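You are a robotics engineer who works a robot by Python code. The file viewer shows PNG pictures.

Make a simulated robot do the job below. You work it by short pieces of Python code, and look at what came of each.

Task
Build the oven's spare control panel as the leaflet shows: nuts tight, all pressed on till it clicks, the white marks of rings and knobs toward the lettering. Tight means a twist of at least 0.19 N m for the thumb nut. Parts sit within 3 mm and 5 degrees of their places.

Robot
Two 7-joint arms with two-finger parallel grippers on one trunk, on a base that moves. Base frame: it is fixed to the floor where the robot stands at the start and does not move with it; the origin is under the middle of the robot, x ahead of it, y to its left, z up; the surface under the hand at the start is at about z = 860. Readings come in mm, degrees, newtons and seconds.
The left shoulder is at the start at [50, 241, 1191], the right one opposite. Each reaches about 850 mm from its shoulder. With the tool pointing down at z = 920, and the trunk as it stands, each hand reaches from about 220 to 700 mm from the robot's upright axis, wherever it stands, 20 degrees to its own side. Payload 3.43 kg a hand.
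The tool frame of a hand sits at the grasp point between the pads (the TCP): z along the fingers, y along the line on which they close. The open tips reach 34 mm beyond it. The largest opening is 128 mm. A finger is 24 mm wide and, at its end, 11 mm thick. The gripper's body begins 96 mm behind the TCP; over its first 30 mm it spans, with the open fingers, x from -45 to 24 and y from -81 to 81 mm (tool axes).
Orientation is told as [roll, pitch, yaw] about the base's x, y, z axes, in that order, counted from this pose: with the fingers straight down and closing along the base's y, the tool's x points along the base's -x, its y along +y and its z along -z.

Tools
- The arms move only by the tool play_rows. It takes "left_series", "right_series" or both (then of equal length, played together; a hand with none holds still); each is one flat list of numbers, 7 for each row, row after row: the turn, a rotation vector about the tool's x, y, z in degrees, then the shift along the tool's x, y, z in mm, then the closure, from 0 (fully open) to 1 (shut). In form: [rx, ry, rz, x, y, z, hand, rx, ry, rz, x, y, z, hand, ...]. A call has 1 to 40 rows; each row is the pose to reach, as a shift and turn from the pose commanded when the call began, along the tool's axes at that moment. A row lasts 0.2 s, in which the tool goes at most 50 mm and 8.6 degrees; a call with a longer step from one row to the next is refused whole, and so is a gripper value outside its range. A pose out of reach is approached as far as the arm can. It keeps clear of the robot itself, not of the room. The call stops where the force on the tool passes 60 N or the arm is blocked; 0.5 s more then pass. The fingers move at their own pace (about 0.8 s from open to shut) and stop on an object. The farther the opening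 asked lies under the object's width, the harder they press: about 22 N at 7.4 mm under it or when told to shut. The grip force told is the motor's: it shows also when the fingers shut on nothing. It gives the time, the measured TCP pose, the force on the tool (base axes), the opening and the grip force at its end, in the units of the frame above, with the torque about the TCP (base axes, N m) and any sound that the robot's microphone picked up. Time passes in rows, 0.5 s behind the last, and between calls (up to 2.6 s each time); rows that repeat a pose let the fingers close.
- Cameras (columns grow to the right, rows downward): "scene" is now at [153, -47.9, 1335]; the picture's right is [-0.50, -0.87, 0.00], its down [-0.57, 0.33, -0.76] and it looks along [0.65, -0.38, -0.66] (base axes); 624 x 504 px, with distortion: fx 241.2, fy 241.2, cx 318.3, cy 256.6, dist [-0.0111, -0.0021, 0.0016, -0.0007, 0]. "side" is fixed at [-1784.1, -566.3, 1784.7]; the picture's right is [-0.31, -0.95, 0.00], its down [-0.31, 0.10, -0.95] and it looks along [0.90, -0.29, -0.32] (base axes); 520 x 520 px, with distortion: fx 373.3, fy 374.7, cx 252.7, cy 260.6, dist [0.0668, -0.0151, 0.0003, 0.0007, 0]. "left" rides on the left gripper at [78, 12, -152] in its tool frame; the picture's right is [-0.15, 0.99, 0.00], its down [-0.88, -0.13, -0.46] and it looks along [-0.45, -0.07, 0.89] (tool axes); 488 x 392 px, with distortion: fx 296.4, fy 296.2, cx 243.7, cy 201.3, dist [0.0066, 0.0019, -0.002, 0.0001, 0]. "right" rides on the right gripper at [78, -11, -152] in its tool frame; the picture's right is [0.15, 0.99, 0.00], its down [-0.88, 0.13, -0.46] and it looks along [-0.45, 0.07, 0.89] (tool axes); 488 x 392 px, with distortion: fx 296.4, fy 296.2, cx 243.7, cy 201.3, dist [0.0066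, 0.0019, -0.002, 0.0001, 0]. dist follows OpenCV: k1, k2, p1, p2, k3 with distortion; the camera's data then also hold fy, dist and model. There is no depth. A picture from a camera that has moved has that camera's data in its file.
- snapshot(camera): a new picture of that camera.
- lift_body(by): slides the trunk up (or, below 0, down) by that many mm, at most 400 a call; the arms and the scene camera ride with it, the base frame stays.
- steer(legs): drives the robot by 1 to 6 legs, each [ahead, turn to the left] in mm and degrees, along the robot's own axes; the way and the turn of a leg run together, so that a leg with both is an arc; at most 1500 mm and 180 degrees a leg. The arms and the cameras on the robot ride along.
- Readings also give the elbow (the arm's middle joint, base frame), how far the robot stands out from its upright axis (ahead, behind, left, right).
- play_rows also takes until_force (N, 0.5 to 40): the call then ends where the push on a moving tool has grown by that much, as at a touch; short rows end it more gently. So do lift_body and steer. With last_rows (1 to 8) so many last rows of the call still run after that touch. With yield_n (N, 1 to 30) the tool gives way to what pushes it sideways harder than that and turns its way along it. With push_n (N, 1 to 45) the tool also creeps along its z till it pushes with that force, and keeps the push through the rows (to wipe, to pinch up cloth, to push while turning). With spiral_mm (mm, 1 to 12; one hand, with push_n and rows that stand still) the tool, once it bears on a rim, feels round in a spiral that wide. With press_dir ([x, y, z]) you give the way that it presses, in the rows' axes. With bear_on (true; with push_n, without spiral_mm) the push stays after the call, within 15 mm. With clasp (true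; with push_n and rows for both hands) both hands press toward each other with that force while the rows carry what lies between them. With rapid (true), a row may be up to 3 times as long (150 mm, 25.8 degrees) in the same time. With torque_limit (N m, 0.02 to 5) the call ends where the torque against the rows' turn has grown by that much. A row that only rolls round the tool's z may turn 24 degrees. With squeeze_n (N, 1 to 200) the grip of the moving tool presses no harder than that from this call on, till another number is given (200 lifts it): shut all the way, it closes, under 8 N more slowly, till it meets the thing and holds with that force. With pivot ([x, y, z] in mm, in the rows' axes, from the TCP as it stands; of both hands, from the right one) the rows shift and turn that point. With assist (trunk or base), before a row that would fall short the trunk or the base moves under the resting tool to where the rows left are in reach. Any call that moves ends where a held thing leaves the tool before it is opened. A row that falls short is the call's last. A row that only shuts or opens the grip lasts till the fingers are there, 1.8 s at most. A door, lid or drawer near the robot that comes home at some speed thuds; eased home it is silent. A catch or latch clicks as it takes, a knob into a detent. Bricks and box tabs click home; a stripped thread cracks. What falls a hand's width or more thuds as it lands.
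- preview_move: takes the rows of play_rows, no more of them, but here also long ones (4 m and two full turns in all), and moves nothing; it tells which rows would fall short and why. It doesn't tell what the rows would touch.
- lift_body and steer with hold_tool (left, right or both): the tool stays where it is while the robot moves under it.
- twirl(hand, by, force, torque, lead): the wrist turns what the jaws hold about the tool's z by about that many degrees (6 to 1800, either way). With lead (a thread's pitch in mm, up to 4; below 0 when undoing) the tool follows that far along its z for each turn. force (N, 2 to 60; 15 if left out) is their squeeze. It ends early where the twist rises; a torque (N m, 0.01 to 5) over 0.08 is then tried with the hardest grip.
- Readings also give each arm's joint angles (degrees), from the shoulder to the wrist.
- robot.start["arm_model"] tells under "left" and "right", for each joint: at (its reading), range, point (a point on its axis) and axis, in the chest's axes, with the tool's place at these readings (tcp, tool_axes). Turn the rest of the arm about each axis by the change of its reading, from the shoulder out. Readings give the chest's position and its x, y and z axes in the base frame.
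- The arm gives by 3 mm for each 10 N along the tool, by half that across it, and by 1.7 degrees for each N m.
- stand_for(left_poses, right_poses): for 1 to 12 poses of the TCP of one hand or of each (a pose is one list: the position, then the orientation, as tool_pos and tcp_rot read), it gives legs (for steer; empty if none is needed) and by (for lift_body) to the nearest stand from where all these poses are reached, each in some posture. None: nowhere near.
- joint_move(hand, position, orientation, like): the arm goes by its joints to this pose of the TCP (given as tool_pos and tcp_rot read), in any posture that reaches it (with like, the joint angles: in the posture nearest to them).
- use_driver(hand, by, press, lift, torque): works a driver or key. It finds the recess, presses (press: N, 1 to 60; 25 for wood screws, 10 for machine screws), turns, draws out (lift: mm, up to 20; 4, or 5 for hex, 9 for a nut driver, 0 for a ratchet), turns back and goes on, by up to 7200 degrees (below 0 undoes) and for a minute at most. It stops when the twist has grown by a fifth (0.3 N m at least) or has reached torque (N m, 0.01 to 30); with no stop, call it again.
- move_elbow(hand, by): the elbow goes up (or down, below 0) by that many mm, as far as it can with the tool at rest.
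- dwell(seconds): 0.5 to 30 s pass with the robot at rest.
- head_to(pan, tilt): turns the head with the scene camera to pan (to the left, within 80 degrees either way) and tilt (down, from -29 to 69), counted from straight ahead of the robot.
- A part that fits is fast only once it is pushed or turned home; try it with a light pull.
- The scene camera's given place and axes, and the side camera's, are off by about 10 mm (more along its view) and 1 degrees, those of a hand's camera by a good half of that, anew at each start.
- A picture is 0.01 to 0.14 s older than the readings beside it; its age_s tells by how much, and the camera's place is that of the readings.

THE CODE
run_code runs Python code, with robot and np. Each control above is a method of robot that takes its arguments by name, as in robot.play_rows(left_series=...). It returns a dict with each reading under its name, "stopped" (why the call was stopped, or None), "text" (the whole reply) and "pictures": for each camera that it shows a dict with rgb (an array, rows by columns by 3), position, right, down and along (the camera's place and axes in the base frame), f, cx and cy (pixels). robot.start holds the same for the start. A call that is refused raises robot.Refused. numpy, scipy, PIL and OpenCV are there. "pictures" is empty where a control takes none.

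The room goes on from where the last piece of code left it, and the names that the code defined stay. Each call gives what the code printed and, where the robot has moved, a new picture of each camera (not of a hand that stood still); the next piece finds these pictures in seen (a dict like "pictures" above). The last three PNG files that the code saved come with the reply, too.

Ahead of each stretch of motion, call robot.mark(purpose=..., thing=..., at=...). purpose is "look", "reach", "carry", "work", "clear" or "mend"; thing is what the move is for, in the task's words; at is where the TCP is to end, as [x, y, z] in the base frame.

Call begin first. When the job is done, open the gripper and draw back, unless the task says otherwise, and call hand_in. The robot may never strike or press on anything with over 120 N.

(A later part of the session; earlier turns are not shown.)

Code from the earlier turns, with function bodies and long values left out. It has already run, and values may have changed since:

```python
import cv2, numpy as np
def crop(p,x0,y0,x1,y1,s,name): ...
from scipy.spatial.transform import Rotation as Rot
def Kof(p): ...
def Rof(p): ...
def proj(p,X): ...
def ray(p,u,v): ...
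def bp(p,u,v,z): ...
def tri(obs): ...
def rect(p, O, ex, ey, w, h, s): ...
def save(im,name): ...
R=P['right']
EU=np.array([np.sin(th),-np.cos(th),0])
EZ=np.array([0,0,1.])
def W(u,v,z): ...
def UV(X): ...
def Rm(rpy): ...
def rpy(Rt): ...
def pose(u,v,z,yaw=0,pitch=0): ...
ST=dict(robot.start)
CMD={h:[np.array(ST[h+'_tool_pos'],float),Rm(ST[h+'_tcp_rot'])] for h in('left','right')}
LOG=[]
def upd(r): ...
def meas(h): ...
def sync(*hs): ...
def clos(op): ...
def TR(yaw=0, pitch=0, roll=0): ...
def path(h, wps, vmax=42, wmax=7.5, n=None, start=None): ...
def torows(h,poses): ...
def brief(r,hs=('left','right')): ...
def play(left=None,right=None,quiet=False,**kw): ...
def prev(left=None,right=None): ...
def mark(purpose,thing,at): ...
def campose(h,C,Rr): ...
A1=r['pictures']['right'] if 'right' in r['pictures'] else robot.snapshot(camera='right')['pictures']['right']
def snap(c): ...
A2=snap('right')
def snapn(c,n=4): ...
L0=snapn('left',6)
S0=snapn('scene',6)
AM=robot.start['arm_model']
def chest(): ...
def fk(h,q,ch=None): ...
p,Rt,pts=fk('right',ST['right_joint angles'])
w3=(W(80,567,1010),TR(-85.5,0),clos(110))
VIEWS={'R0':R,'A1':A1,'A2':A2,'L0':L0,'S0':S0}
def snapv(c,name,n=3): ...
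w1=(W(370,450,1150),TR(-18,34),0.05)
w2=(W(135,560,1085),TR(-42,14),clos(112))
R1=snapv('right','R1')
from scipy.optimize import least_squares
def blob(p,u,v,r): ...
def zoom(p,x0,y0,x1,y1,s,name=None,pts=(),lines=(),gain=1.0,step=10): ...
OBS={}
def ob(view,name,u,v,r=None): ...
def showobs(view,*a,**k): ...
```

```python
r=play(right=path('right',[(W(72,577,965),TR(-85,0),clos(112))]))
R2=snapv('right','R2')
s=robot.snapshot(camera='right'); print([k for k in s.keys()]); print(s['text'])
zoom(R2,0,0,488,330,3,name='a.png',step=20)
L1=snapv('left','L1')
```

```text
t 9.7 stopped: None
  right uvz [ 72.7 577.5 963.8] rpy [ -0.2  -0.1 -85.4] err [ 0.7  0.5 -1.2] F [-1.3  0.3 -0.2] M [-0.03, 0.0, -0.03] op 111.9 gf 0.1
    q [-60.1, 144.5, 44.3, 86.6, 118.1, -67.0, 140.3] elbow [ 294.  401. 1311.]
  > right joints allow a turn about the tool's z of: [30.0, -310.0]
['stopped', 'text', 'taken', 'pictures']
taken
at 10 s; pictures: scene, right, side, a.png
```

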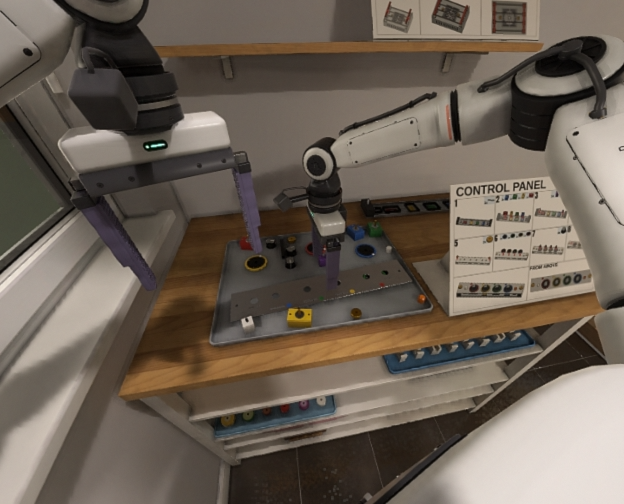

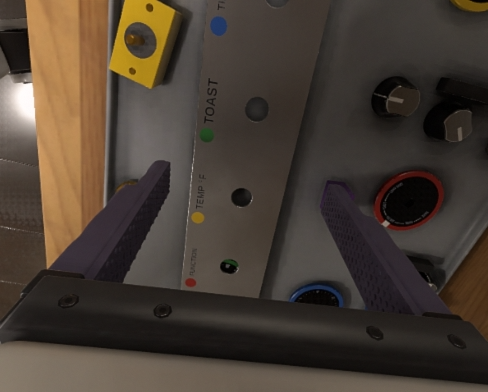

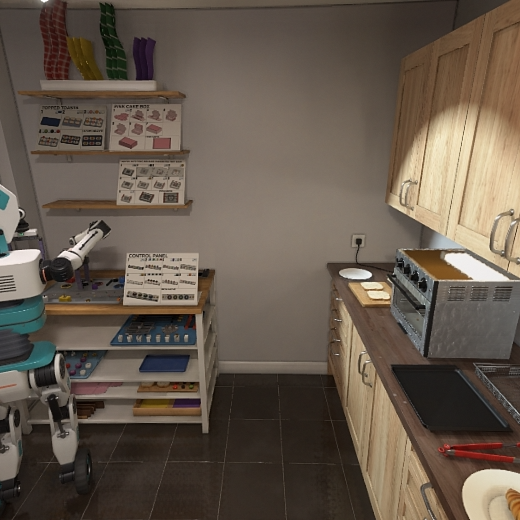

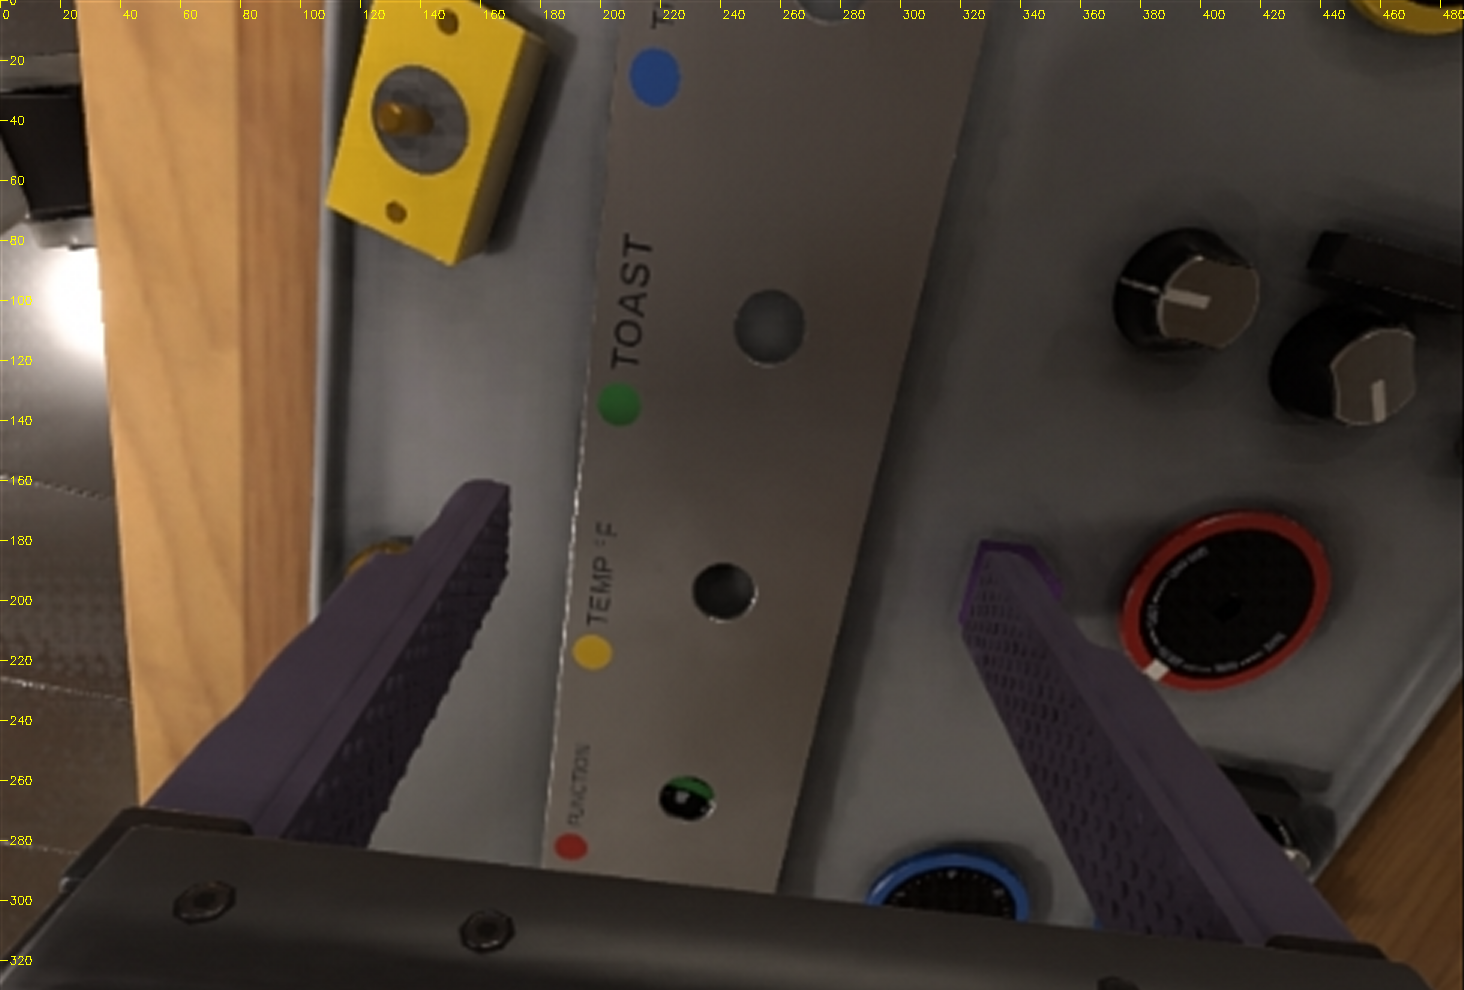

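```python
def mount(p):
    t,Rt=p['tool']; return Rt.T@(p['position']-t), Rof(p)@Rt
for k in ('R0','A1','A2','R1','R2','L0'):
    o,M=mount(VIEWS[k]); print(k,np.round(o,2),np.round(M,4).tolist())
for n,u,v,r_ in [('dR',190.3,282,4.5),('dY',197.3,217.3,6),('dG',206.5,134.7,7),('dB',218.3,25.5,9),('hY',241.5,197,10),('hG',256.6,109,12)]: ob('R2',n,u,v,r_)
ob('R2','mR',385.3,223.2)
def tp(p,X): t,Rt=p['tool']; return t+np.atleast_2d(X)@Rt.T
ims=[]
for k,op in (('A2',128),('R2',112)):
    p=VIEWS[k]; c=proj(p,tp(p,[[12,-op/2,34],[-12,-op/2,34],[12,op/2,34],[-12,op/2,34]])); print(k,np.round(c,1))
    ims.append(np.hstack([zoom(p,120,145,190,215,9,pts=c,gain=1.5),zoom(p,305,165,375,235,9,pts=c,gain=1.5)]))
save(np.vstack(ims),'a.png')
zoom(L1,0,80,300,330,4,name='b.png',step=20)
```

```text
R0 [  79.12  -10.9  -152.02] [[0.1449, 0.9894, 0.0013], [-0.8797, 0.1294, -0.4576], [-0.4529, 0.0651, 0.8892]]
A1 [  76.76  -11.99 -150.53] [[0.1478, 0.989, -0.0004], [-0.8809, 0.1314, -0.4547], [-0.4496, 0.0676, 0.8907]]
A2 [  79.1   -10.   -151.56] [[0.1454, 0.9894, -0.0006], [-0.8812, 0.1292, -0.4548], [-0.4499, 0.0667, 0.8906]]
R1 [  76.77  -11.76 -152.58] [[0.1489, 0.9889, 0.0023], [-0.8815, 0.1338, -0.4528], [-0.448, 0.0654, 0.8916]]
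R2 [  76.83  -11.01 -151.5 ] [[0.1468, 0.9892, -0.0004], [-0.8814, 0.1307, -0.4538], [-0.4489, 0.067, 0.8911]]
L0 [  77.52   12.87 -153.06] [[-0.1476, 0.9891, -0.0007], [-0.8795, -0.1315, -0.4574], [-0.4525, -0.0669, 0.8892]]
A2 [[145.8 151.4]
 [145.9 185. ]
 [337.5 178. ]
 [327.7 208.9]]
R2 [[159.8 150.2]
 [159.2 184. ]
 [328.3 174. ]
 [318.9 205.3]]
at 10 s; pictures: a.png, b.png
```

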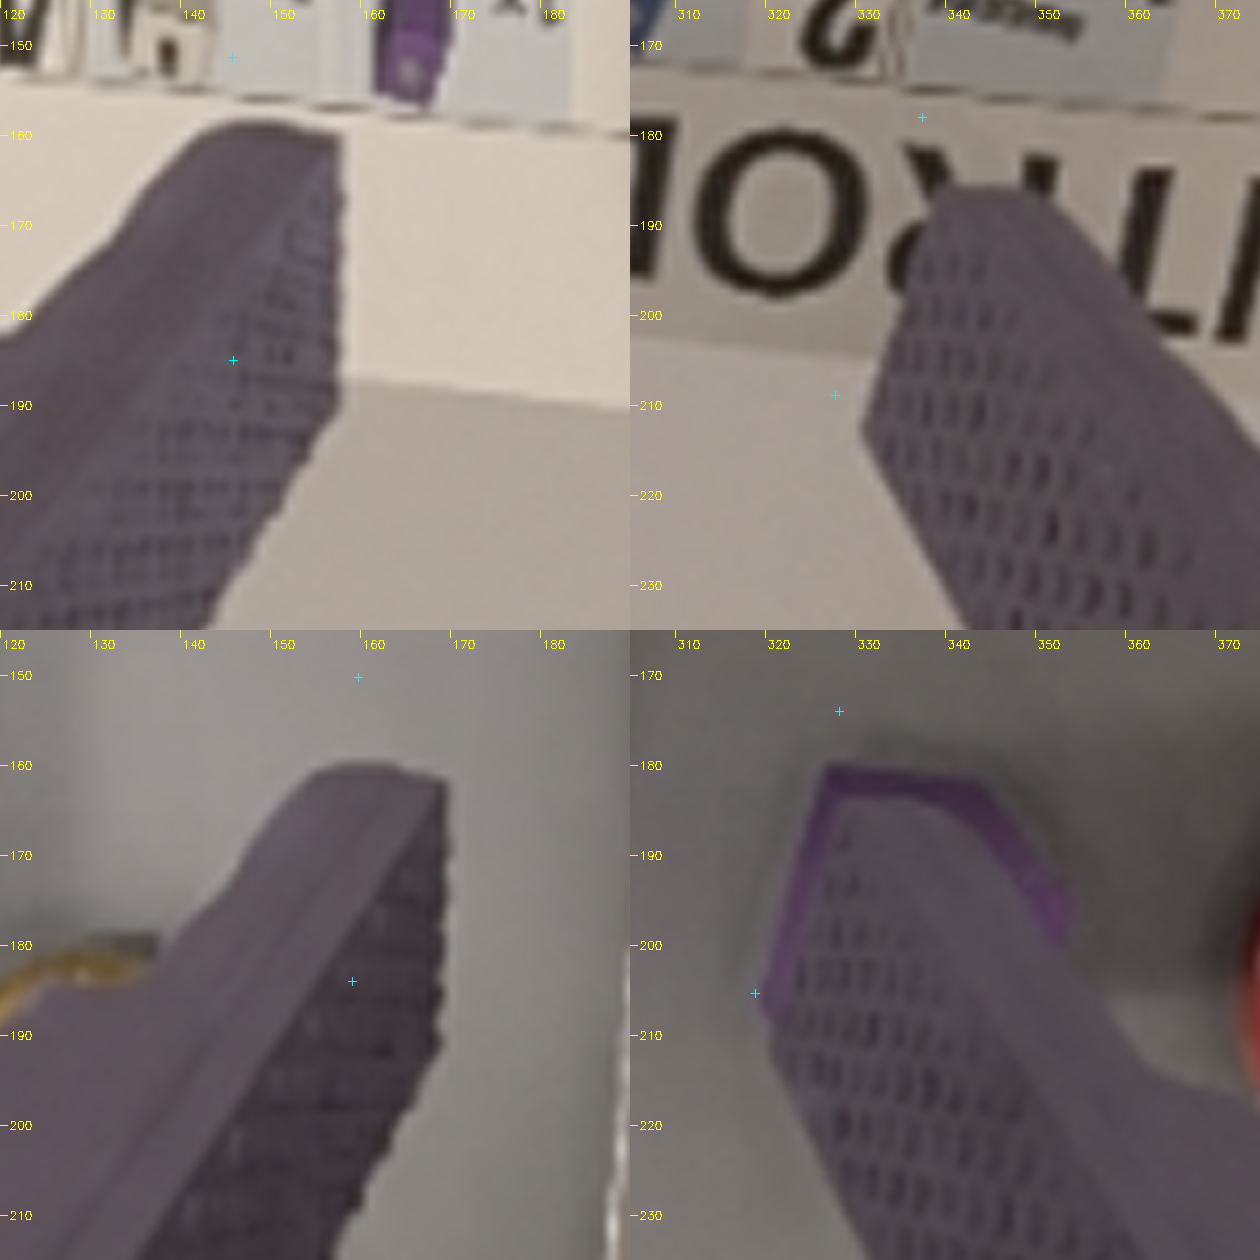

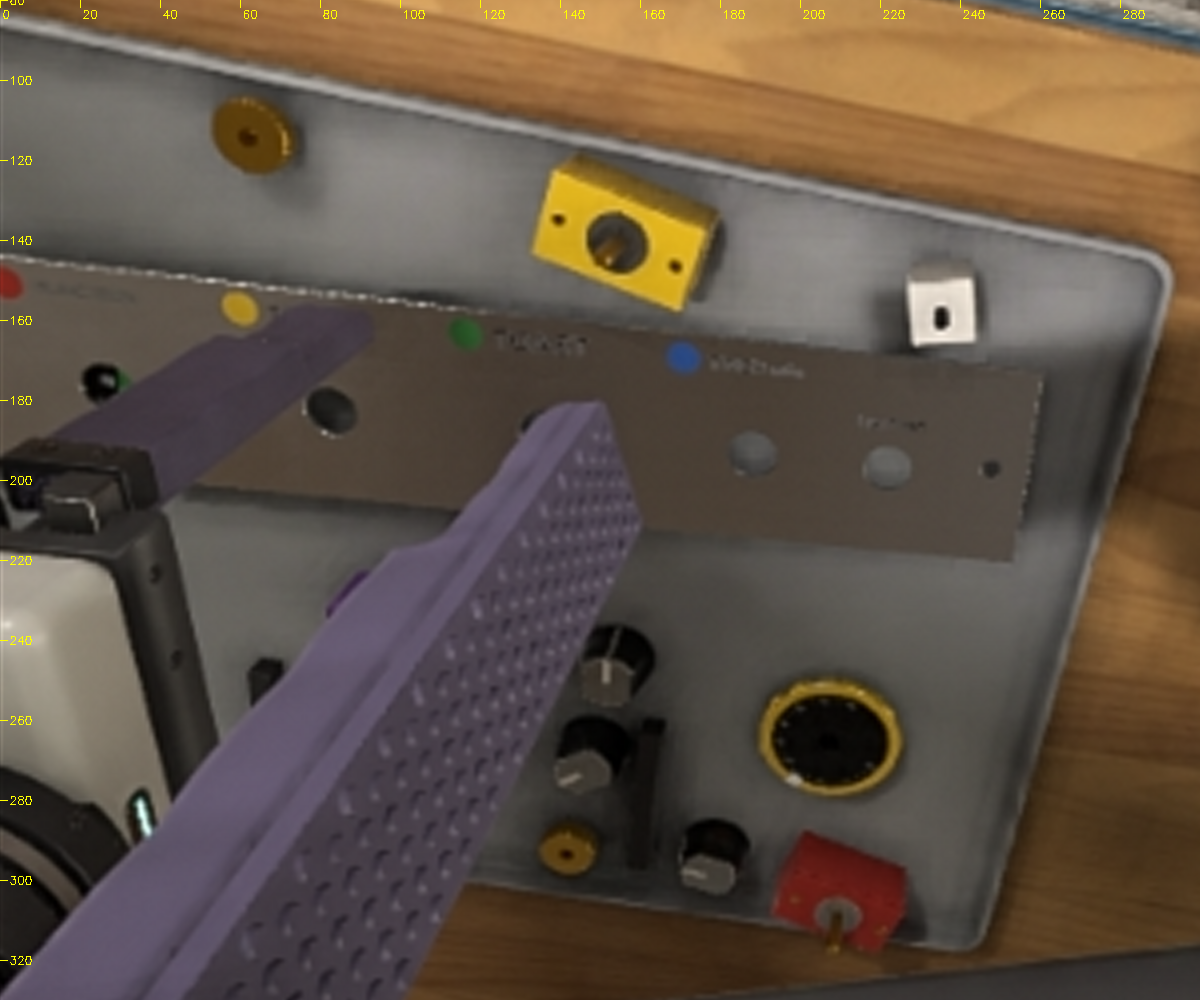

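```python
NOM={}
for h,ks in (('right',('R0','A1','A2','R1','R2')),):
    ms=[mount(VIEWS[k]) for k in ks]
    NOM[h]=(np.array([78,-11.2,-152.]),Rot.from_matrix([m[1] for m in ms]).mean().as_matrix())
Mr=NOM['right'][1]; NOM['left']=(np.array([78,11.8,-152.]),np.diag([-1,1,1])@Mr@np.diag([1,-1,1]))
print(NOM)
DEL={c:np.zeros(6) for c in('left','right','scene')}
def adj(p,d,extra=None):
    Rc=Rof(p); q=dict(p)
    if extra is not None: d=d+extra
    q['position']=np.array(p['position'],float)+Rc.T@d[:3]
    Rn=Rot.from_rotvec(np.radians(d[3:])).as_matrix()@Rc
    q['right'],q['down'],q['along']=Rn; return q
def toolof(p):
    o,M=NOM[p['cam']]; Rt=Rof(p).T@M; return np.array(p['position'])-Rt@o,Rt
VEX={}
def cal(k):
    p=VIEWS[k] if isinstance(k,str) else k
    q=adj(p,DEL[p['cam']],VEX.get(k) if isinstance(k,str) else None)
    if p['cam']!='scene': q['tool']=toolof(p)
    return q
def toolcam(h,d=None):
    o,M=NOM[h]; p=dict(VIEWS['R2']); p['position']=o; p['right'],p['down'],p['along']=M
    return adj(p,DEL[h] if d is None else d)
FOBS=[('right',128,1,-1,157.7,160.3),('right',128,-1,-1,157.7,190.3),('right',128,1,1,339,186.5),('right',128,-1,1,330.7,212.5),
      ('right',112,1,-1,169.4,162),('right',112,-1,-1,168.9,191.3),('right',112,-1,1,320.5,210.5)]
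PTS={}; FP=np.array([10.5,34,0.])
PRI={}
def BA(skip=(),sp=0.4,sr=0.08,verbose=True):
    global FP
    obs=[(k,v) for k,v in OBS.items() if k[0] not in skip]
    cnt={}
    for (vw,n),_ in obs: cnt.setdefault(n,[]).append(vw)
    names=[n for n in cnt if len(cnt[n])>1 or n in PRI]
    obs=[o for o in obs if o[0][1] in names]
    vs=sorted(set(o[0][0] for o in obs)); cams=['left','right','scene']
    for n in names:
        if n not in PTS: PTS[n]=tri([(cal(vw),)+OBS[(vw,n)] for vw in cnt[n]])[0]
    x0=np.r_[np.concatenate([DEL[c] for c in cams]),FP,np.concatenate([VEX.get(v,np.zeros(6)) for v in vs]),np.concatenate([PTS[n] for n in names])]
    byv={v:([names.index(n) for (vw,n),_ in obs if vw==v],np.array([uv for (vw,n),uv in obs if vw==v])) for v in vs}
    def un(x): return dict(zip(cams,x[:18].reshape(3,6))),x[18:21],x[21:21+6*len(vs)].reshape(-1,6),x[21+6*len(vs):].reshape(-1,3)
    def res(x,parts=False):
        d,fp,ex,X=un(x); out=[]; per={}
        for i,v in enumerate(vs):
            e=proj(adj(VIEWS[v],d[VIEWS[v]['cam']],ex[i]),X[byv[v][0]])-byv[v][1]; per[v]=e; out.append(e.ravel()/0.3)
        tc={h:toolcam(h,d[h]) for h in('left','right')}
        fe=np.array([proj(tc[h],[sx*fp[0],sy*(op+fp[2])/2,fp[1]])[0]-[u,v] for h,op,sx,sy,u,v in FOBS]); per['F']=fe; out.append(fe.ravel()/0.7)
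        for c in cams: out.append(d[c]/(np.array([4,4,6,.6,.6,.6])*(1.8 if c=='scene' else 1)))
        out.append((ex/np.array([sp]*3+[sr]*3)).ravel()); out.append((fp-[10.5,34,0])/[2,1.5,2])
        for n,(zz,sg) in PRI.items():
            if n in names: out.append([(X[names.index(n)][2]-zz)/sg])
        return per if parts else np.concatenate(out)
    s=least_squares(res,x0,loss='soft_l1',f_scale=2.0,x_scale='jac',max_nfev=40)
    d,FP,ex,X=un(s.x); DEL.update(d); VEX.update(dict(zip(vs,ex))); PTS.update(dict(zip(names,X)))
    sd=np.sqrt(np.diag(np.linalg.inv(s.jac.T@s.jac)))
    if verbose:
        for i,c in enumerate(cams): print(c,np.round(DEL[c],2),'+-',np.round(sd[6*i:6*i+6],2))
        print('finger',np.round(FP,2),'cost',round(s.cost,1))
        per=res(s.x,True)
        for v in per: print(v,'rms',round(float(np.sqrt((per[v]**2).mean())),2),'max',round(float(np.abs(per[v]).max()),2),np.round(VEX[v],2) if v in VEX else '')
    return names
for v,pp in dict(R2=dict(ys1=(149.7,7,3),ys2=(132,70.7,3)),L0=dict(ys1=(169,146.5,1.8),ys2=(139.8,134.8,1.8)),R0=dict(ys2=(342,268.3,1.5),ys1=(358.8,281,1.2))).items():
    for n,a in pp.items(): ob(v,n,*a)
ns=BA()
for n in ns: print(n,np.round(UV(PTS[n]),1))
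```

```text
{'right': (array([  78. ,  -11.2, -152. ]), array([[ 1.46754445e-01,  9.89172861e-01,  4.28005539e-04],
       [-8.80955541e-01,  1.30896000e-01, -4.54734617e-01],
       [-4.49867167e-01,  6.63572725e-02,  8.90626883e-01]])), 'left': (array([  78. ,   11.8, -152. ]), array([[-1.46754445e-01,  9.89172861e-01, -4.28005539e-04],
       [-8.80955541e-01, -1.30896000e-01, -4.54734617e-01],
       [-4.49867167e-01, -6.63572725e-02,  8.90626883e-01]]))}
left [-7.86 -2.01  7.26 -0.16 -0.1  -0.22] +- [2.3  2.06 2.45 0.25 0.28 0.19]
right [ -4.47  -3.42 -12.55  -0.31  -0.26  -0.13] +- [0.64 0.82 1.6  0.16 0.14 0.12]
scene [ -5.21  -4.99 -10.72   0.18   0.51  -0.44] +- [4.22 4.03 2.76 0.36 0.37 0.24]
finger [11.11 33.8   1.2 ] cost 22.6
A1 rms 0.03 max 0.04 [ 0.05 -0.03 -0.04 -0.01 -0.02  0.01]
L0 rms 0.1 max 0.24 [-0.06 -0.02  0.03 -0.   -0.   -0.  ]
R0 rms 0.28 max 1.0 [-0.07 -0.11  0.02 -0.04  0.03 -0.01]
R1 rms 0.12 max 0.3 [ 0.16  0.05 -0.    0.01 -0.05 -0.02]
R2 rms 0.09 max 0.2 [-0.03  0.04 -0.05  0.03  0.01  0.01]
S0 rms 0.15 max 0.53 [-0.02 -0.01 -0.01  0.    0.   -0.  ]
F rms 0.39 max 0.86 
dR [223.1 548.8 874. ]
dY [140.6 543.3 872.5]
dG [ 58.9 538.1 870.6]
hY [110.  579.9 871.3]
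hG [ 28.2 575.3 869.2]
nutA [130.9 477.4 875.6]
mB [245.2 672.4 870.7]
mR [106.4 727.2 870.6]
nutB [ 10.1 795.3 874.5]
h0 [288.9 587.  874.5]
dB [-23.  532.6 868.2]
h1 [-150.5  559.   864.3]
mY [-91.1 732.  870.9]
ys1 [-21.6 488.9 893. ]
ys2 [ 19.4 479.8 892.7]
at 10 s; pictures: none, as the robot has not moved
```

```python
c=cal('R2')
for u,v in [(189.3,217),(280.3,217),(201,60),(316,60)]: print(np.round(UV(bp(c,u,v,870)),1))
Rp=TR(-86.35,1.3)
tip=W(69.2,573,863.2); pg=tip-Rp[:,2]*34
r=play(right=path('right',[(pg+EZ*14,Rp,clos(104))],vmax=25),quiet=True)
r=play(right=path('right',[(pg,Rp)],vmax=5),until_force=6)
R3=snapv('right','R3')
zoom(R3,100,60,400,300,4.5,name='a.png',step=20)
```

```text
[143.5 535.5 870. ]
[123.3 623.2 870. ]
[  2.5 524.1 870. ]
[-17.5 610.9 870. ]
t 12.4 stopped: None
  right uvz [ 70.  573.4 901.3] rpy [  0.2  -1.6 -86.2] err [1.6 0.4 4.1] F [-0.3 -0.6  0. ] M [0.0, 0.02, -0.01] op 103.8 gf 0.1
    q [-66.2, 147.3, 41.4, 86.8, 114.3, -59.6, 144.5] elbow [ 276.  414. 1285.]
  > right hand out of reach, approached as far as the arm can: row 4 (row 4: joint 1, 2 at its end (1 is at the shoulder); short by 4.0 mm and 0.0 degrees)
  > right joints allow a turn about the tool's z of: [20.0, -310.0]
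at 12 s; pictures: scene, right, side, a.png
```

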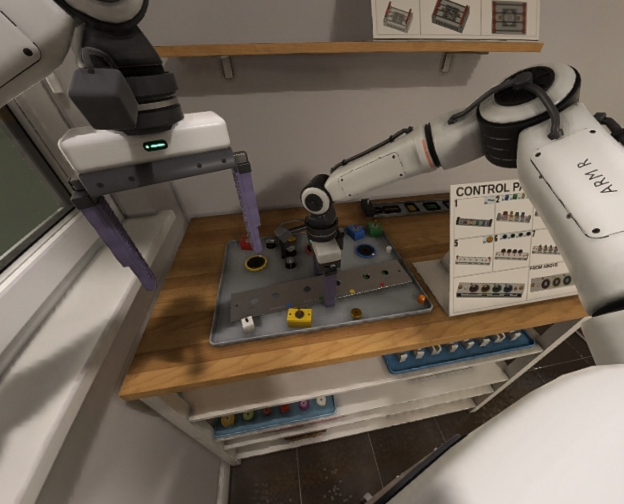

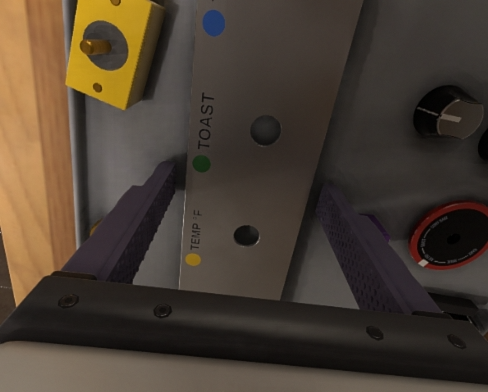

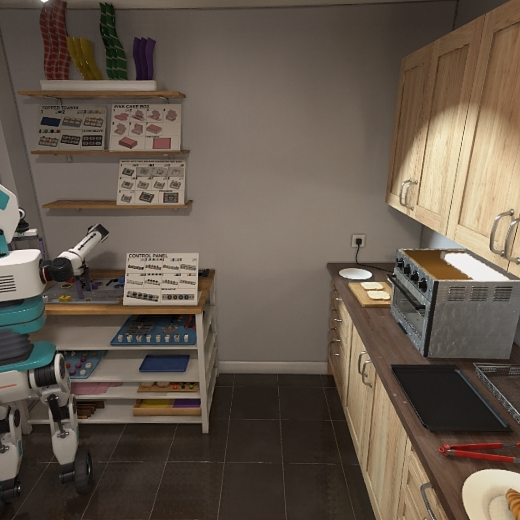

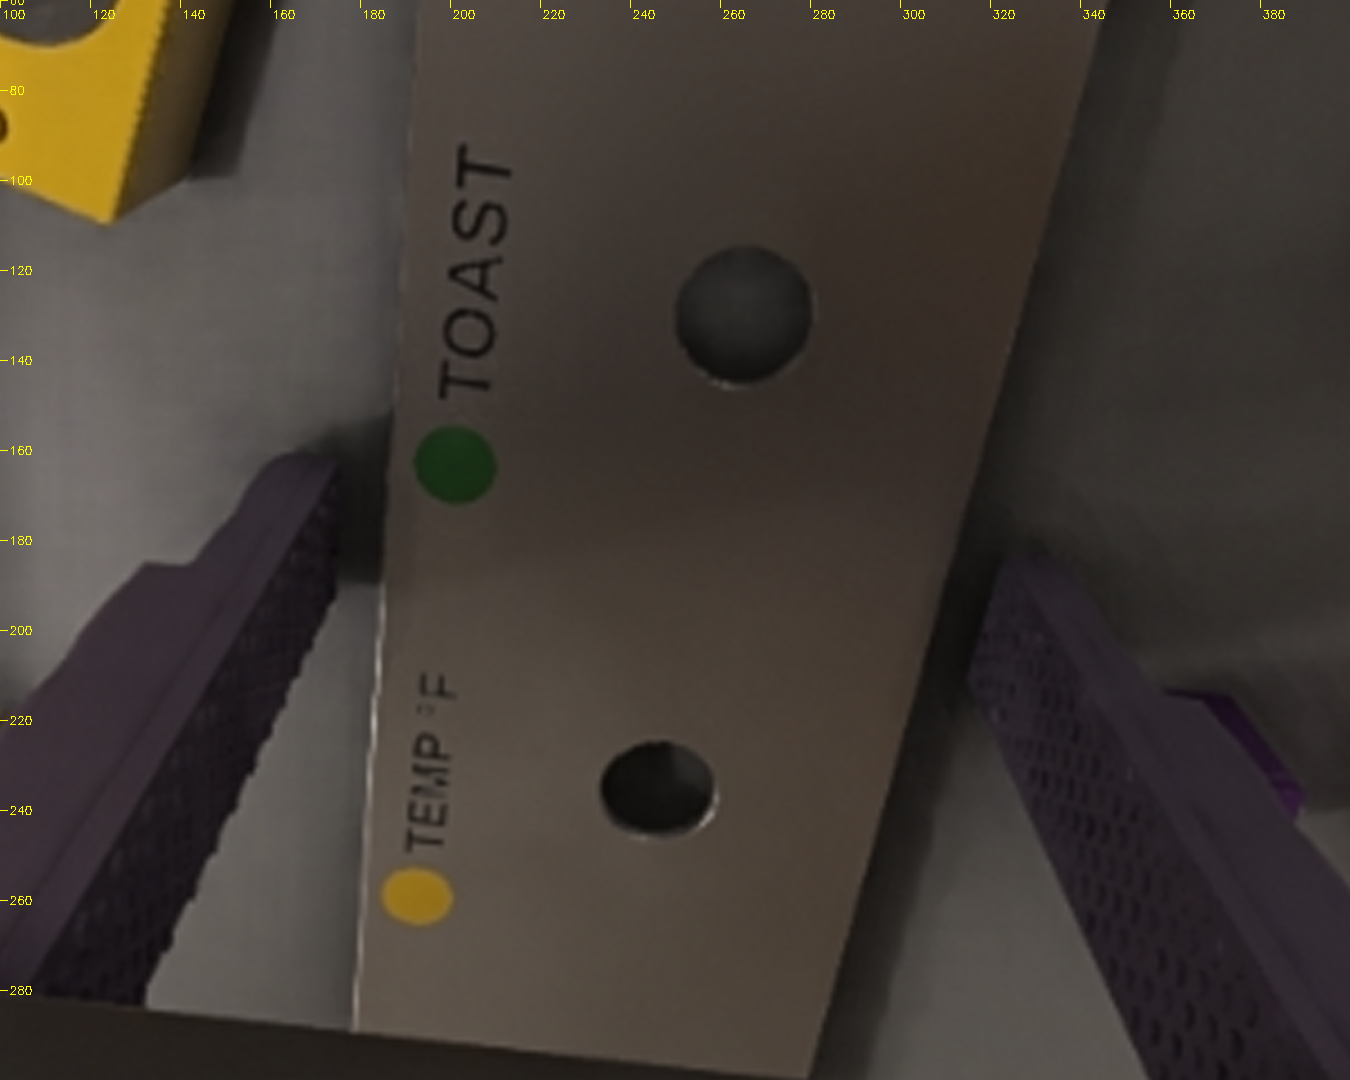

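```python
for n,u,v,r_ in [('dY',192.5,259,7),('dG',201,163,9),('dB',213.5,22.5,12),('hY',246.3,235.5,12),('hG',265.6,130,15.5),('ys1',115.7,2,3),('ys2',97.5,87.5,4.5)]: 
    if n!='ys1': ob('R3',n,u,v,r_)
ns=BA()
print(UV(toolof(R3)[0]), [ (n,np.round(UV(PTS[n]),1)) for n in ('hY','hG','h0','h1')])
r=upd(robot.lift_body(by=-4,until_force=6)); sync(); brief(r)
```

```text
left [-6.73 -2.3   6.63 -0.17 -0.04 -0.2 ] +- [2.19 2.04 2.4  0.24 0.27 0.19]
right [ -4.23  -3.59 -13.49  -0.28  -0.21  -0.07] +- [0.62 0.79 1.56 0.15 0.13 0.12]
scene [ -5.6   -4.9  -12.16   0.19   0.49  -0.4 ] +- [4.24 4.02 2.67 0.36 0.37 0.24]
finger [11.16 34.02  1.81] cost 27.3
A1 rms 0.02 max 0.02 [ 0.03 -0.02 -0.02 -0.01 -0.01  0.  ]
L0 rms 0.1 max 0.22 [-0.05 -0.02  0.03 -0.   -0.   -0.  ]
R0 rms 0.3 max 1.05 [-0.01 -0.25  0.03 -0.09  0.01 -0.01]
R1 rms 0.14 max 0.36 [ 0.16  0.05  0.05  0.01 -0.04 -0.03]
R2 rms 0.11 max 0.25 [-0.12 -0.02  0.27  0.03  0.04 -0.02]
R3 rms 0.15 max 0.38 [ 0.18  0.09 -0.46  0.02 -0.04  0.06]
S0 rms 0.15 max 0.52 [-0.02 -0.01 -0.01  0.    0.   -0.  ]
F rms 0.39 max 0.72 
[ 71.52650276 572.6761213  898.90955248] [('hY', array([110. , 579.7, 871. ])), ('hG', array([ 28.2, 575.1, 869.2])), ('h0', array([289.2, 586.7, 874.7])), ('h1', array([-151.1,  558.6,  863.9]))]
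t 13.5 stopped: the force on the tool changed by as much as was asked; the commanded pose is now the measured one
  left uvz [-121.5  423.  1153.2] rpy [ 0.   0.  19.7] err [0. 0. 0.] F [0.2 0.4 0.5] M [0.0, -0.01, -0.01] op 128.0 gf 0.1
    q [102.7, 1.6, -68.2, 72.9, 96.5, -114.6, 75.3] elbow [-337.  255. 1262.]
  right uvz [ 71.5 572.  897.9] rpy [  0.2  -1.6 -86.2] err [0. 0. 0.] F [ 0.4 -1.4  0.3] M [0.0, 0.0, 0.0] op 103.8 gf 0.0
    q [-66.4, 146.8, 42.3, 86.9, 113.7, -60.4, 144.6] elbow [ 276.  419. 1281.]
at 13 s; pictures: scene, left, side
```

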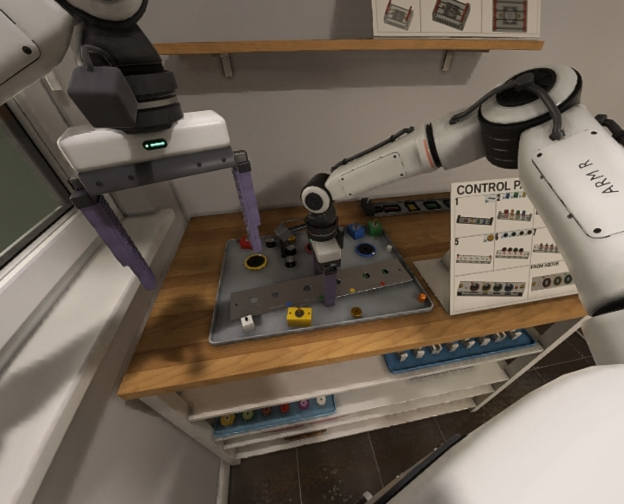

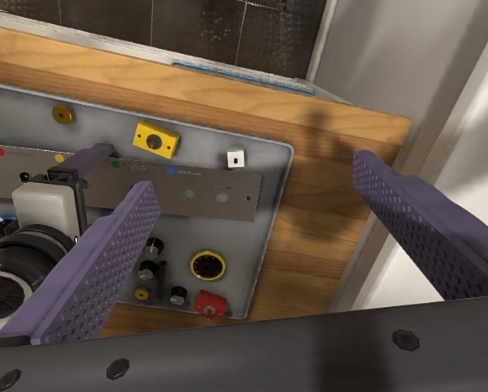

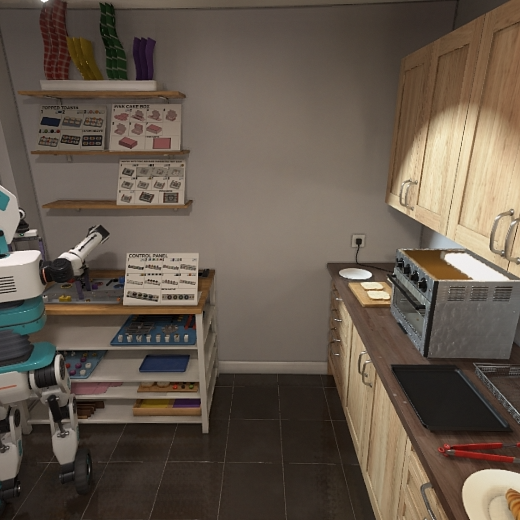

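```python
def hold(h,g,n=1): return [(CMD[h][0].copy(),CMD[h][1].copy(),g)]*n
r=play(right=hold('right',1.0,1))
mark('carry','face plate',CMD['right'][0]+EZ*80)
if 80<ST['right_opening']<95:
    r=play(right=path('right',[(CMD['right'][0]+EZ*12,None),(CMD['right'][0]+EZ*85,TR(-86.35,0))],vmax=20))
R4=snapv('right','R4')
```

```text
t 14.6 stopped: None
  right uvz [ 71.4 571.8 898. ] rpy [  0.2  -1.6 -86.2] err [-0.1 -0.1  0.1] F [ 0.1 -0.8 -0.9] M [-0.06, 0.08, -0.02] op 87.7 gf 22.0
    q [-66.4, 146.8, 42.3, 86.9, 113.7, -60.4, 144.7] elbow [ 274.  417. 1280.]
  > left_mean force: [0.08, 0.22, 0.09]
  > right_mean force: [0.01, 0.17, 0.09]
  > right joints allow a turn about the tool's z of: [20.0, -310.0]
t 16.2 stopped: None
  right uvz [ 69.2 573.2 984.3] rpy [ -0.1  -0.1 -86.1] err [-2.2  1.2  1.4] F [-0.3 -0.  -2.7] M [0.0, 0.01, 0.0] op 87.7 gf 21.8
    q [-57.1, 144.5, 44.9, 87.7, 119.1, -69.4, 141.8] elbow [ 293.  400. 1318.]
  > right joints allow a turn about the tool's z of: [30.0, -310.0]
at 16 s; pictures: scene, right, side
```

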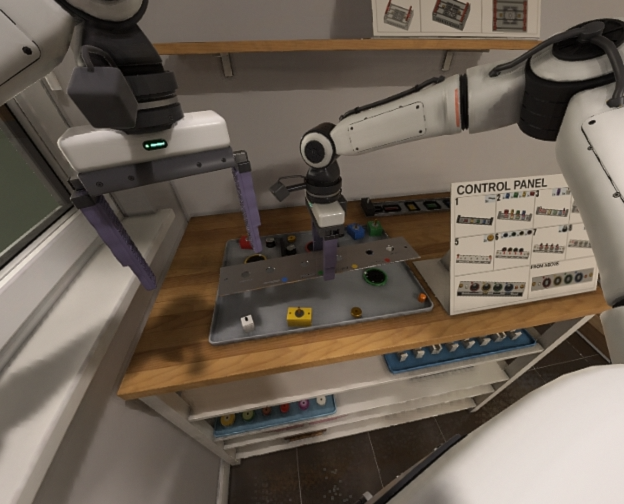

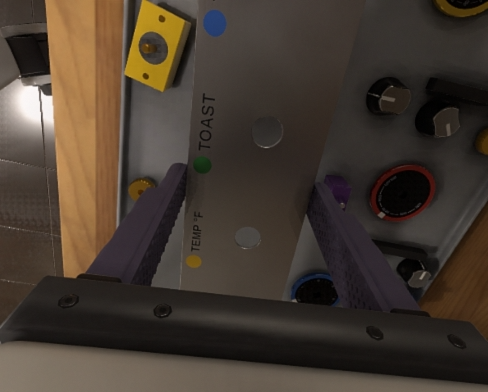

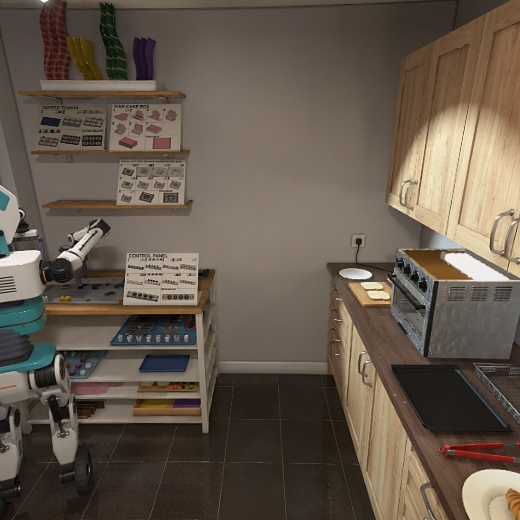

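```python
c=cal('R2'); print('edge',[np.round(UV(bp(c,u,v,860))) for u,v in [(28,20),(47,260)]])
c=cal('R1'); print('leaf corner',np.round(UV(bp(c,53.5,89.5,861))),'stand',np.round(UV(bp(c,145,171,861))))
c=cal('A1'); print('edge',[np.round(UV(bp(c,u,v,860))) for u,v in [(13,26),(480,36)]])
print('leaf top',[np.round(UV(tri([(cal('S0'),a,b),(cal('A2'),c_,d)])[0])) for a,b,c_,d in [(450,184.5,443.5,217),(609.5,172,27.5,173)]])
pr=path('right',[(W(105,520,1005),TR(-62)),(W(200,425,1035),TR(-20)),(np.array([235,-400,1055.]),TR(19.5))],vmax=35,wmax=6)
pl=path('left',[(W(-115,435,1150),TR(16)),(W(-80,500,1095),TR(0),clos(90))],n=len(pr))
for (p,Rr,g),(q,_,_) in list(zip(pr,pl))[::2]:
    cs=np.array([p+Rr@[x,y,30] for x in(-235,235) for y in(-45,45)])
    print(np.round(UV(p)),'maxu',np.round(UV(cs[np.argmax(cs@EU)])),'min x',np.round(cs[np.argmin(cs[:,0])]),'left',np.round(UV(q)))
prev(left=pl,right=pr);
```

```text
edge [array([  6., 390., 860.]), array([240., 388., 860.])]
leaf corner [350. 432. 861.] stand [344. 581. 861.]
edge [array([787., 374., 860.]), array([263., 376., 860.])]
leaf top [array([ 347.,  581., 1125.]), array([ 765.,  574., 1125.])]
[ 75. 566. 986.] maxu [313. 548. 956.] min x [ 412. -478.  956.] left [-121.  425. 1153.]
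[ 90. 541. 997.] maxu [327. 572. 967.] min x [ 430. -500.  967.] left [-117.  432. 1151.]
[ 109.  515. 1007.] maxu [334. 594. 977.] min x [362. -52. 977.] left [-112.  440. 1148.]
[ 132.  488. 1016.] maxu [337. 611. 986.] min x [285. -87. 986.] left [-108.  448. 1144.]
[ 160.  461. 1024.] maxu [336. 623. 994.] min x [ 212. -135.  994.] left [-104.  456. 1138.]
[ 189.  435. 1032.] maxu [ 328.  629. 1002.] min x [ 146. -192. 1002.] left [ -99.  465. 1132.]
[ 217.  411. 1039.] maxu [ 313.  630. 1009.] min x [  92. -254. 1009.] left [ -94.  474. 1124.]
[ 246.  389. 1045.] maxu [ 295.  623. 1015.] min x [  49. -321. 1015.] left [ -89.  483. 1114.]
[ 276.  369. 1051.] maxu [ 364.  146. 1021.] min x [  17. -392. 1021.] left [ -84.  493. 1104.]
[ 299.  355. 1055.] maxu [ 419.  149. 1025.] min x [   0. -445. 1025.] left [ -80.  500. 1095.]
19 rows: every row is in reach
at 16 s; pictures: scene, side
```

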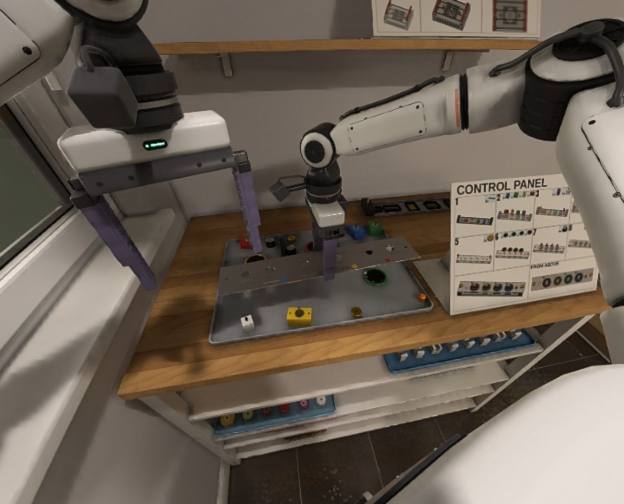

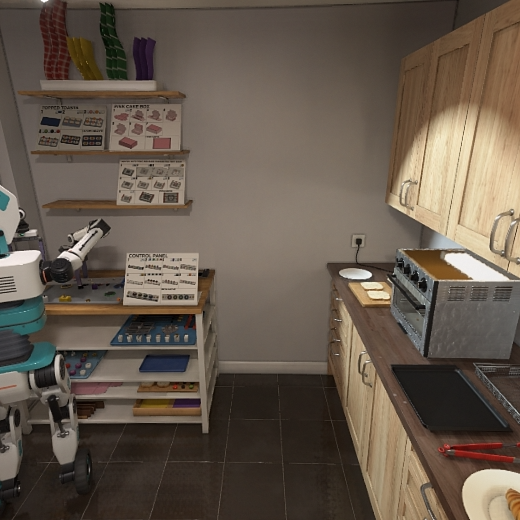

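```python
pr=path('right',[(W(78,535,1005),TR(-62)),(W(180,445,1035),TR(-15)),(np.array([245,-395,1055.]),TR(19.5))],vmax=35,wmax=6)
pl=path('left',[(W(-118,432,1151),TR(17)),(W(-80,500,1095),TR(0),clos(90))],n=len(pr))
mu=0;md=1e9
for (p,Rr,g) in pr:
    cs=np.array([p+Rr@[x,y,30] for x in np.linspace(-235,235,25) for y in(-45,45)])
    uv=np.array([UV(c_) for c_ in cs]); m=uv[:,1]>450
    mu=max(mu,uv[m,0].max()); md=min(md,np.hypot(cs[:,0],cs[:,1]).min())
print(mu,md)
if mu<328 and md>235:
    mark('carry','face plate (held aside until step 4)',pr[-1][0])
    r=play(left=pl,right=pr)
    L2=snapv('left','L2'); S2=snapv('scene','S2'); R5=snapv('right','R5')
    zoom(L2,0,0,488,330,3,name='a.png',step=20)
```

```text
310.1670165304245 237.62454441444547
t 20.7 stopped: None
  left uvz [ -79.9  501.2 1096.3] rpy [-0.3  0.1 -0.3] err [0.1 1.2 1.3] F [-0.   0.1  0.5] M [-0.01, 0.01, 0.0] op 93.9 gf 0.1
    q [104.5, -12.3, -84.1, 46.8, 98.8, -101.5, 40.9] elbow [-258.  269. 1267.]
  right uvz [ 290.1  364.3 1054.9] rpy [-0.3  0.3 19.2] err [-0.4  1.5 -0.1] F [ 0.3  0.3 -2.5] M [0.04, -0.02, -0.02] op 87.7 gf 22.4
    q [-45.0, 79.2, 73.3, 135.3, 105.0, -115.2, 39.3] elbow [ 508.  208. 1160.]
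  > left joints allow a turn about the tool's z of: [210.0, -130.0]
  > right joints allow a turn about the tool's z of: [130.0, -210.0]
at 21 s; pictures: scene, right, left, side, a.png
```

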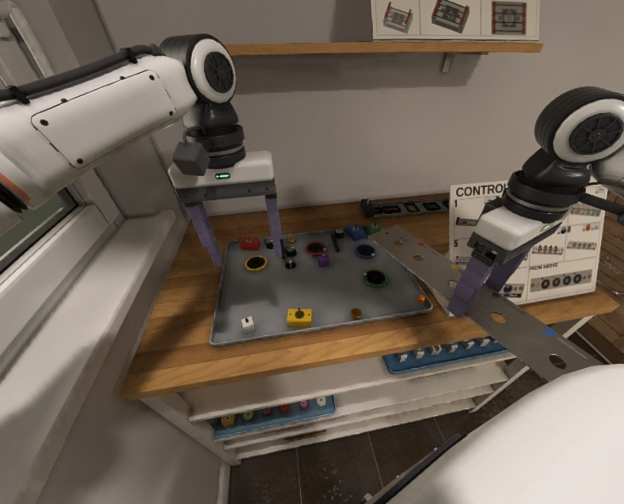

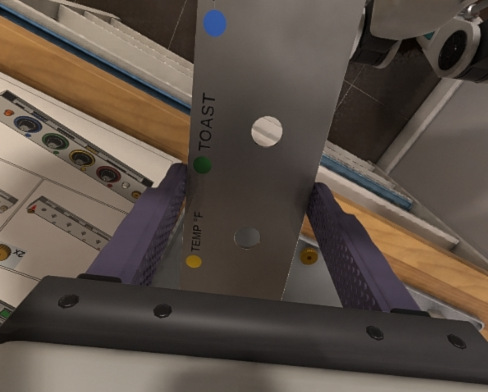

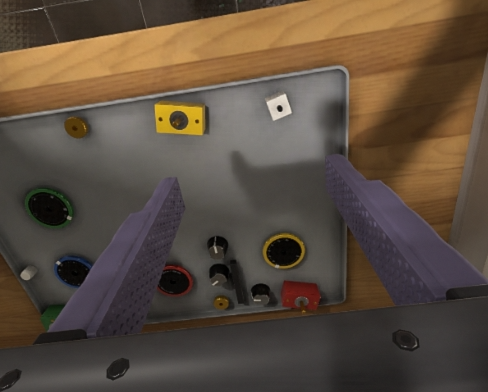

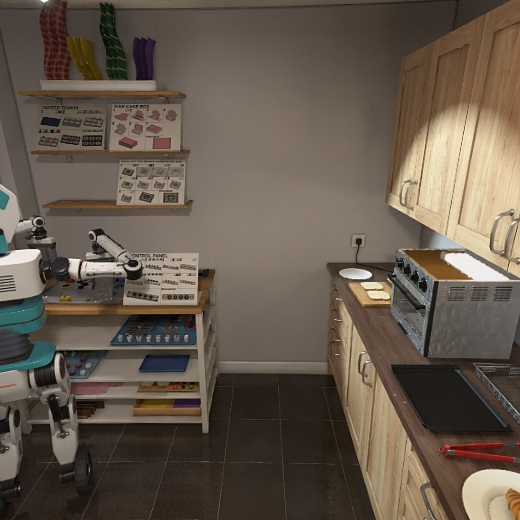

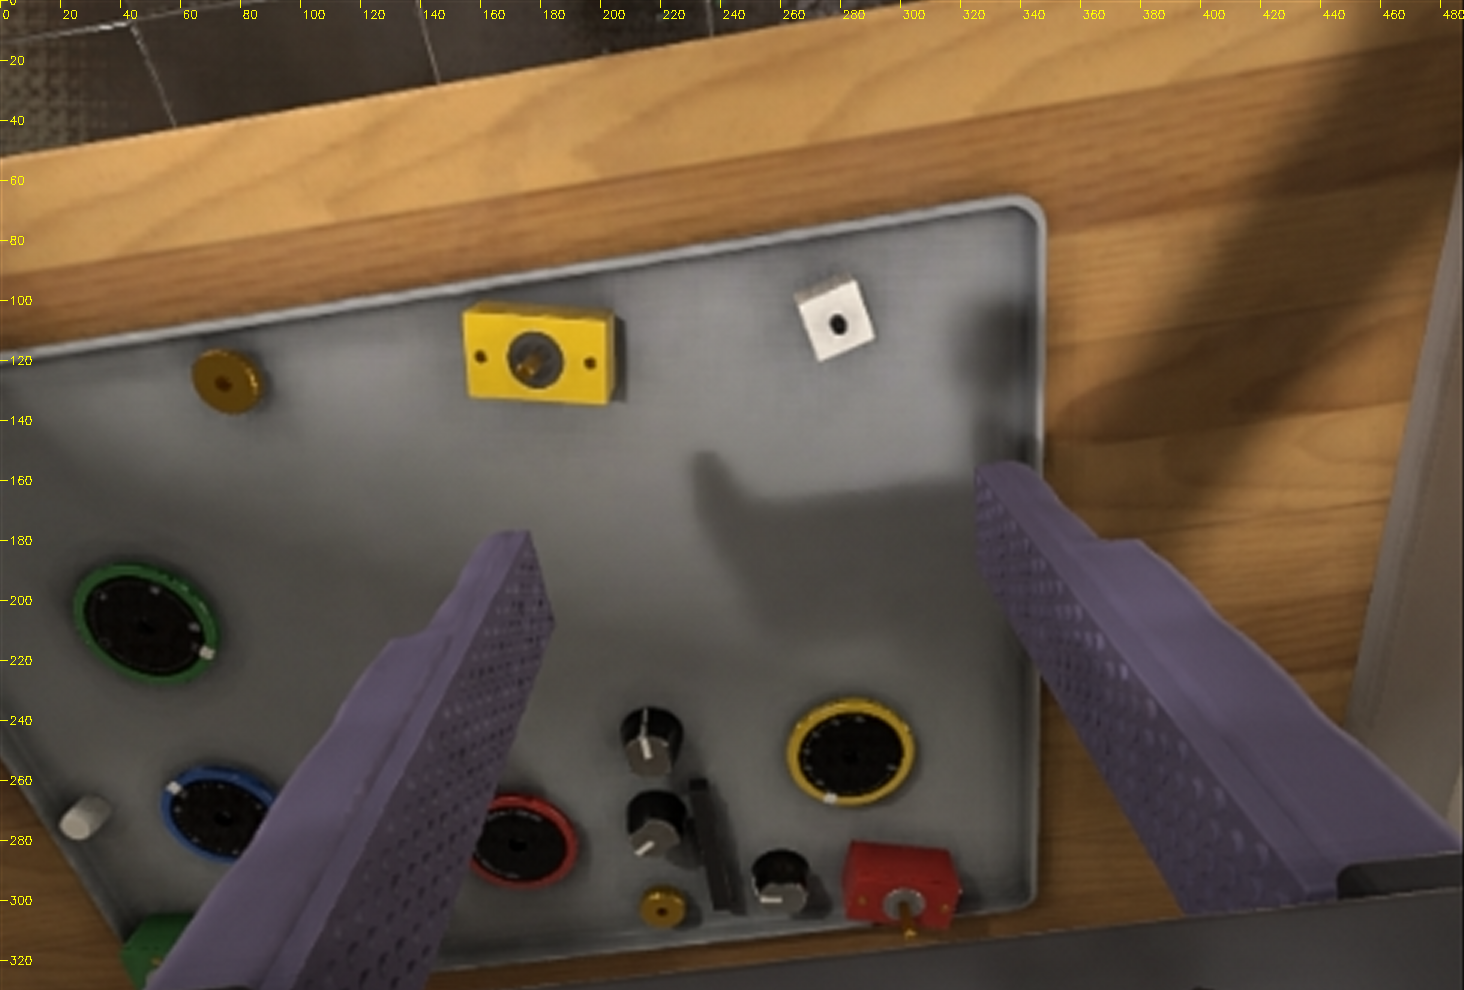

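```python
for n,u,v,r_ in [('nutA',74.6,127.6,2.5),('nutB',220.5,303.5,1.8),('mB',58,262.3,2),('mY',276.5,265.7,2),('ys2',160,118.7,2),('ys1',196.6,120.7,2),('mG',69,217.3,2),('wpin',279.4,108,3)]: ob('L2',n,u,v,r_)
ob('L0','wpin',235.6,159.7,2.2); ob('S2','mG',364.5,272,1.2); ob('S2','mB',372.8,254.2,1.2);ob('S2','mR',324,248.5,1.2);ob('S2','mY',260.2,255.7,1.2)
ims=[]
for k in ('L1','L2'):
    p=VIEWS[k]; ims.append(np.hstack([zoom(p,130,165,200,225,9,gain=1.3),zoom(p,315,140,385,200,9,gain=1.3)]))
save(np.vstack(ims),'a.png')
showobs('S2',225,215,435,345,6,name='b.png')
```

```text
at 21 s; pictures: a.png, b.png
```

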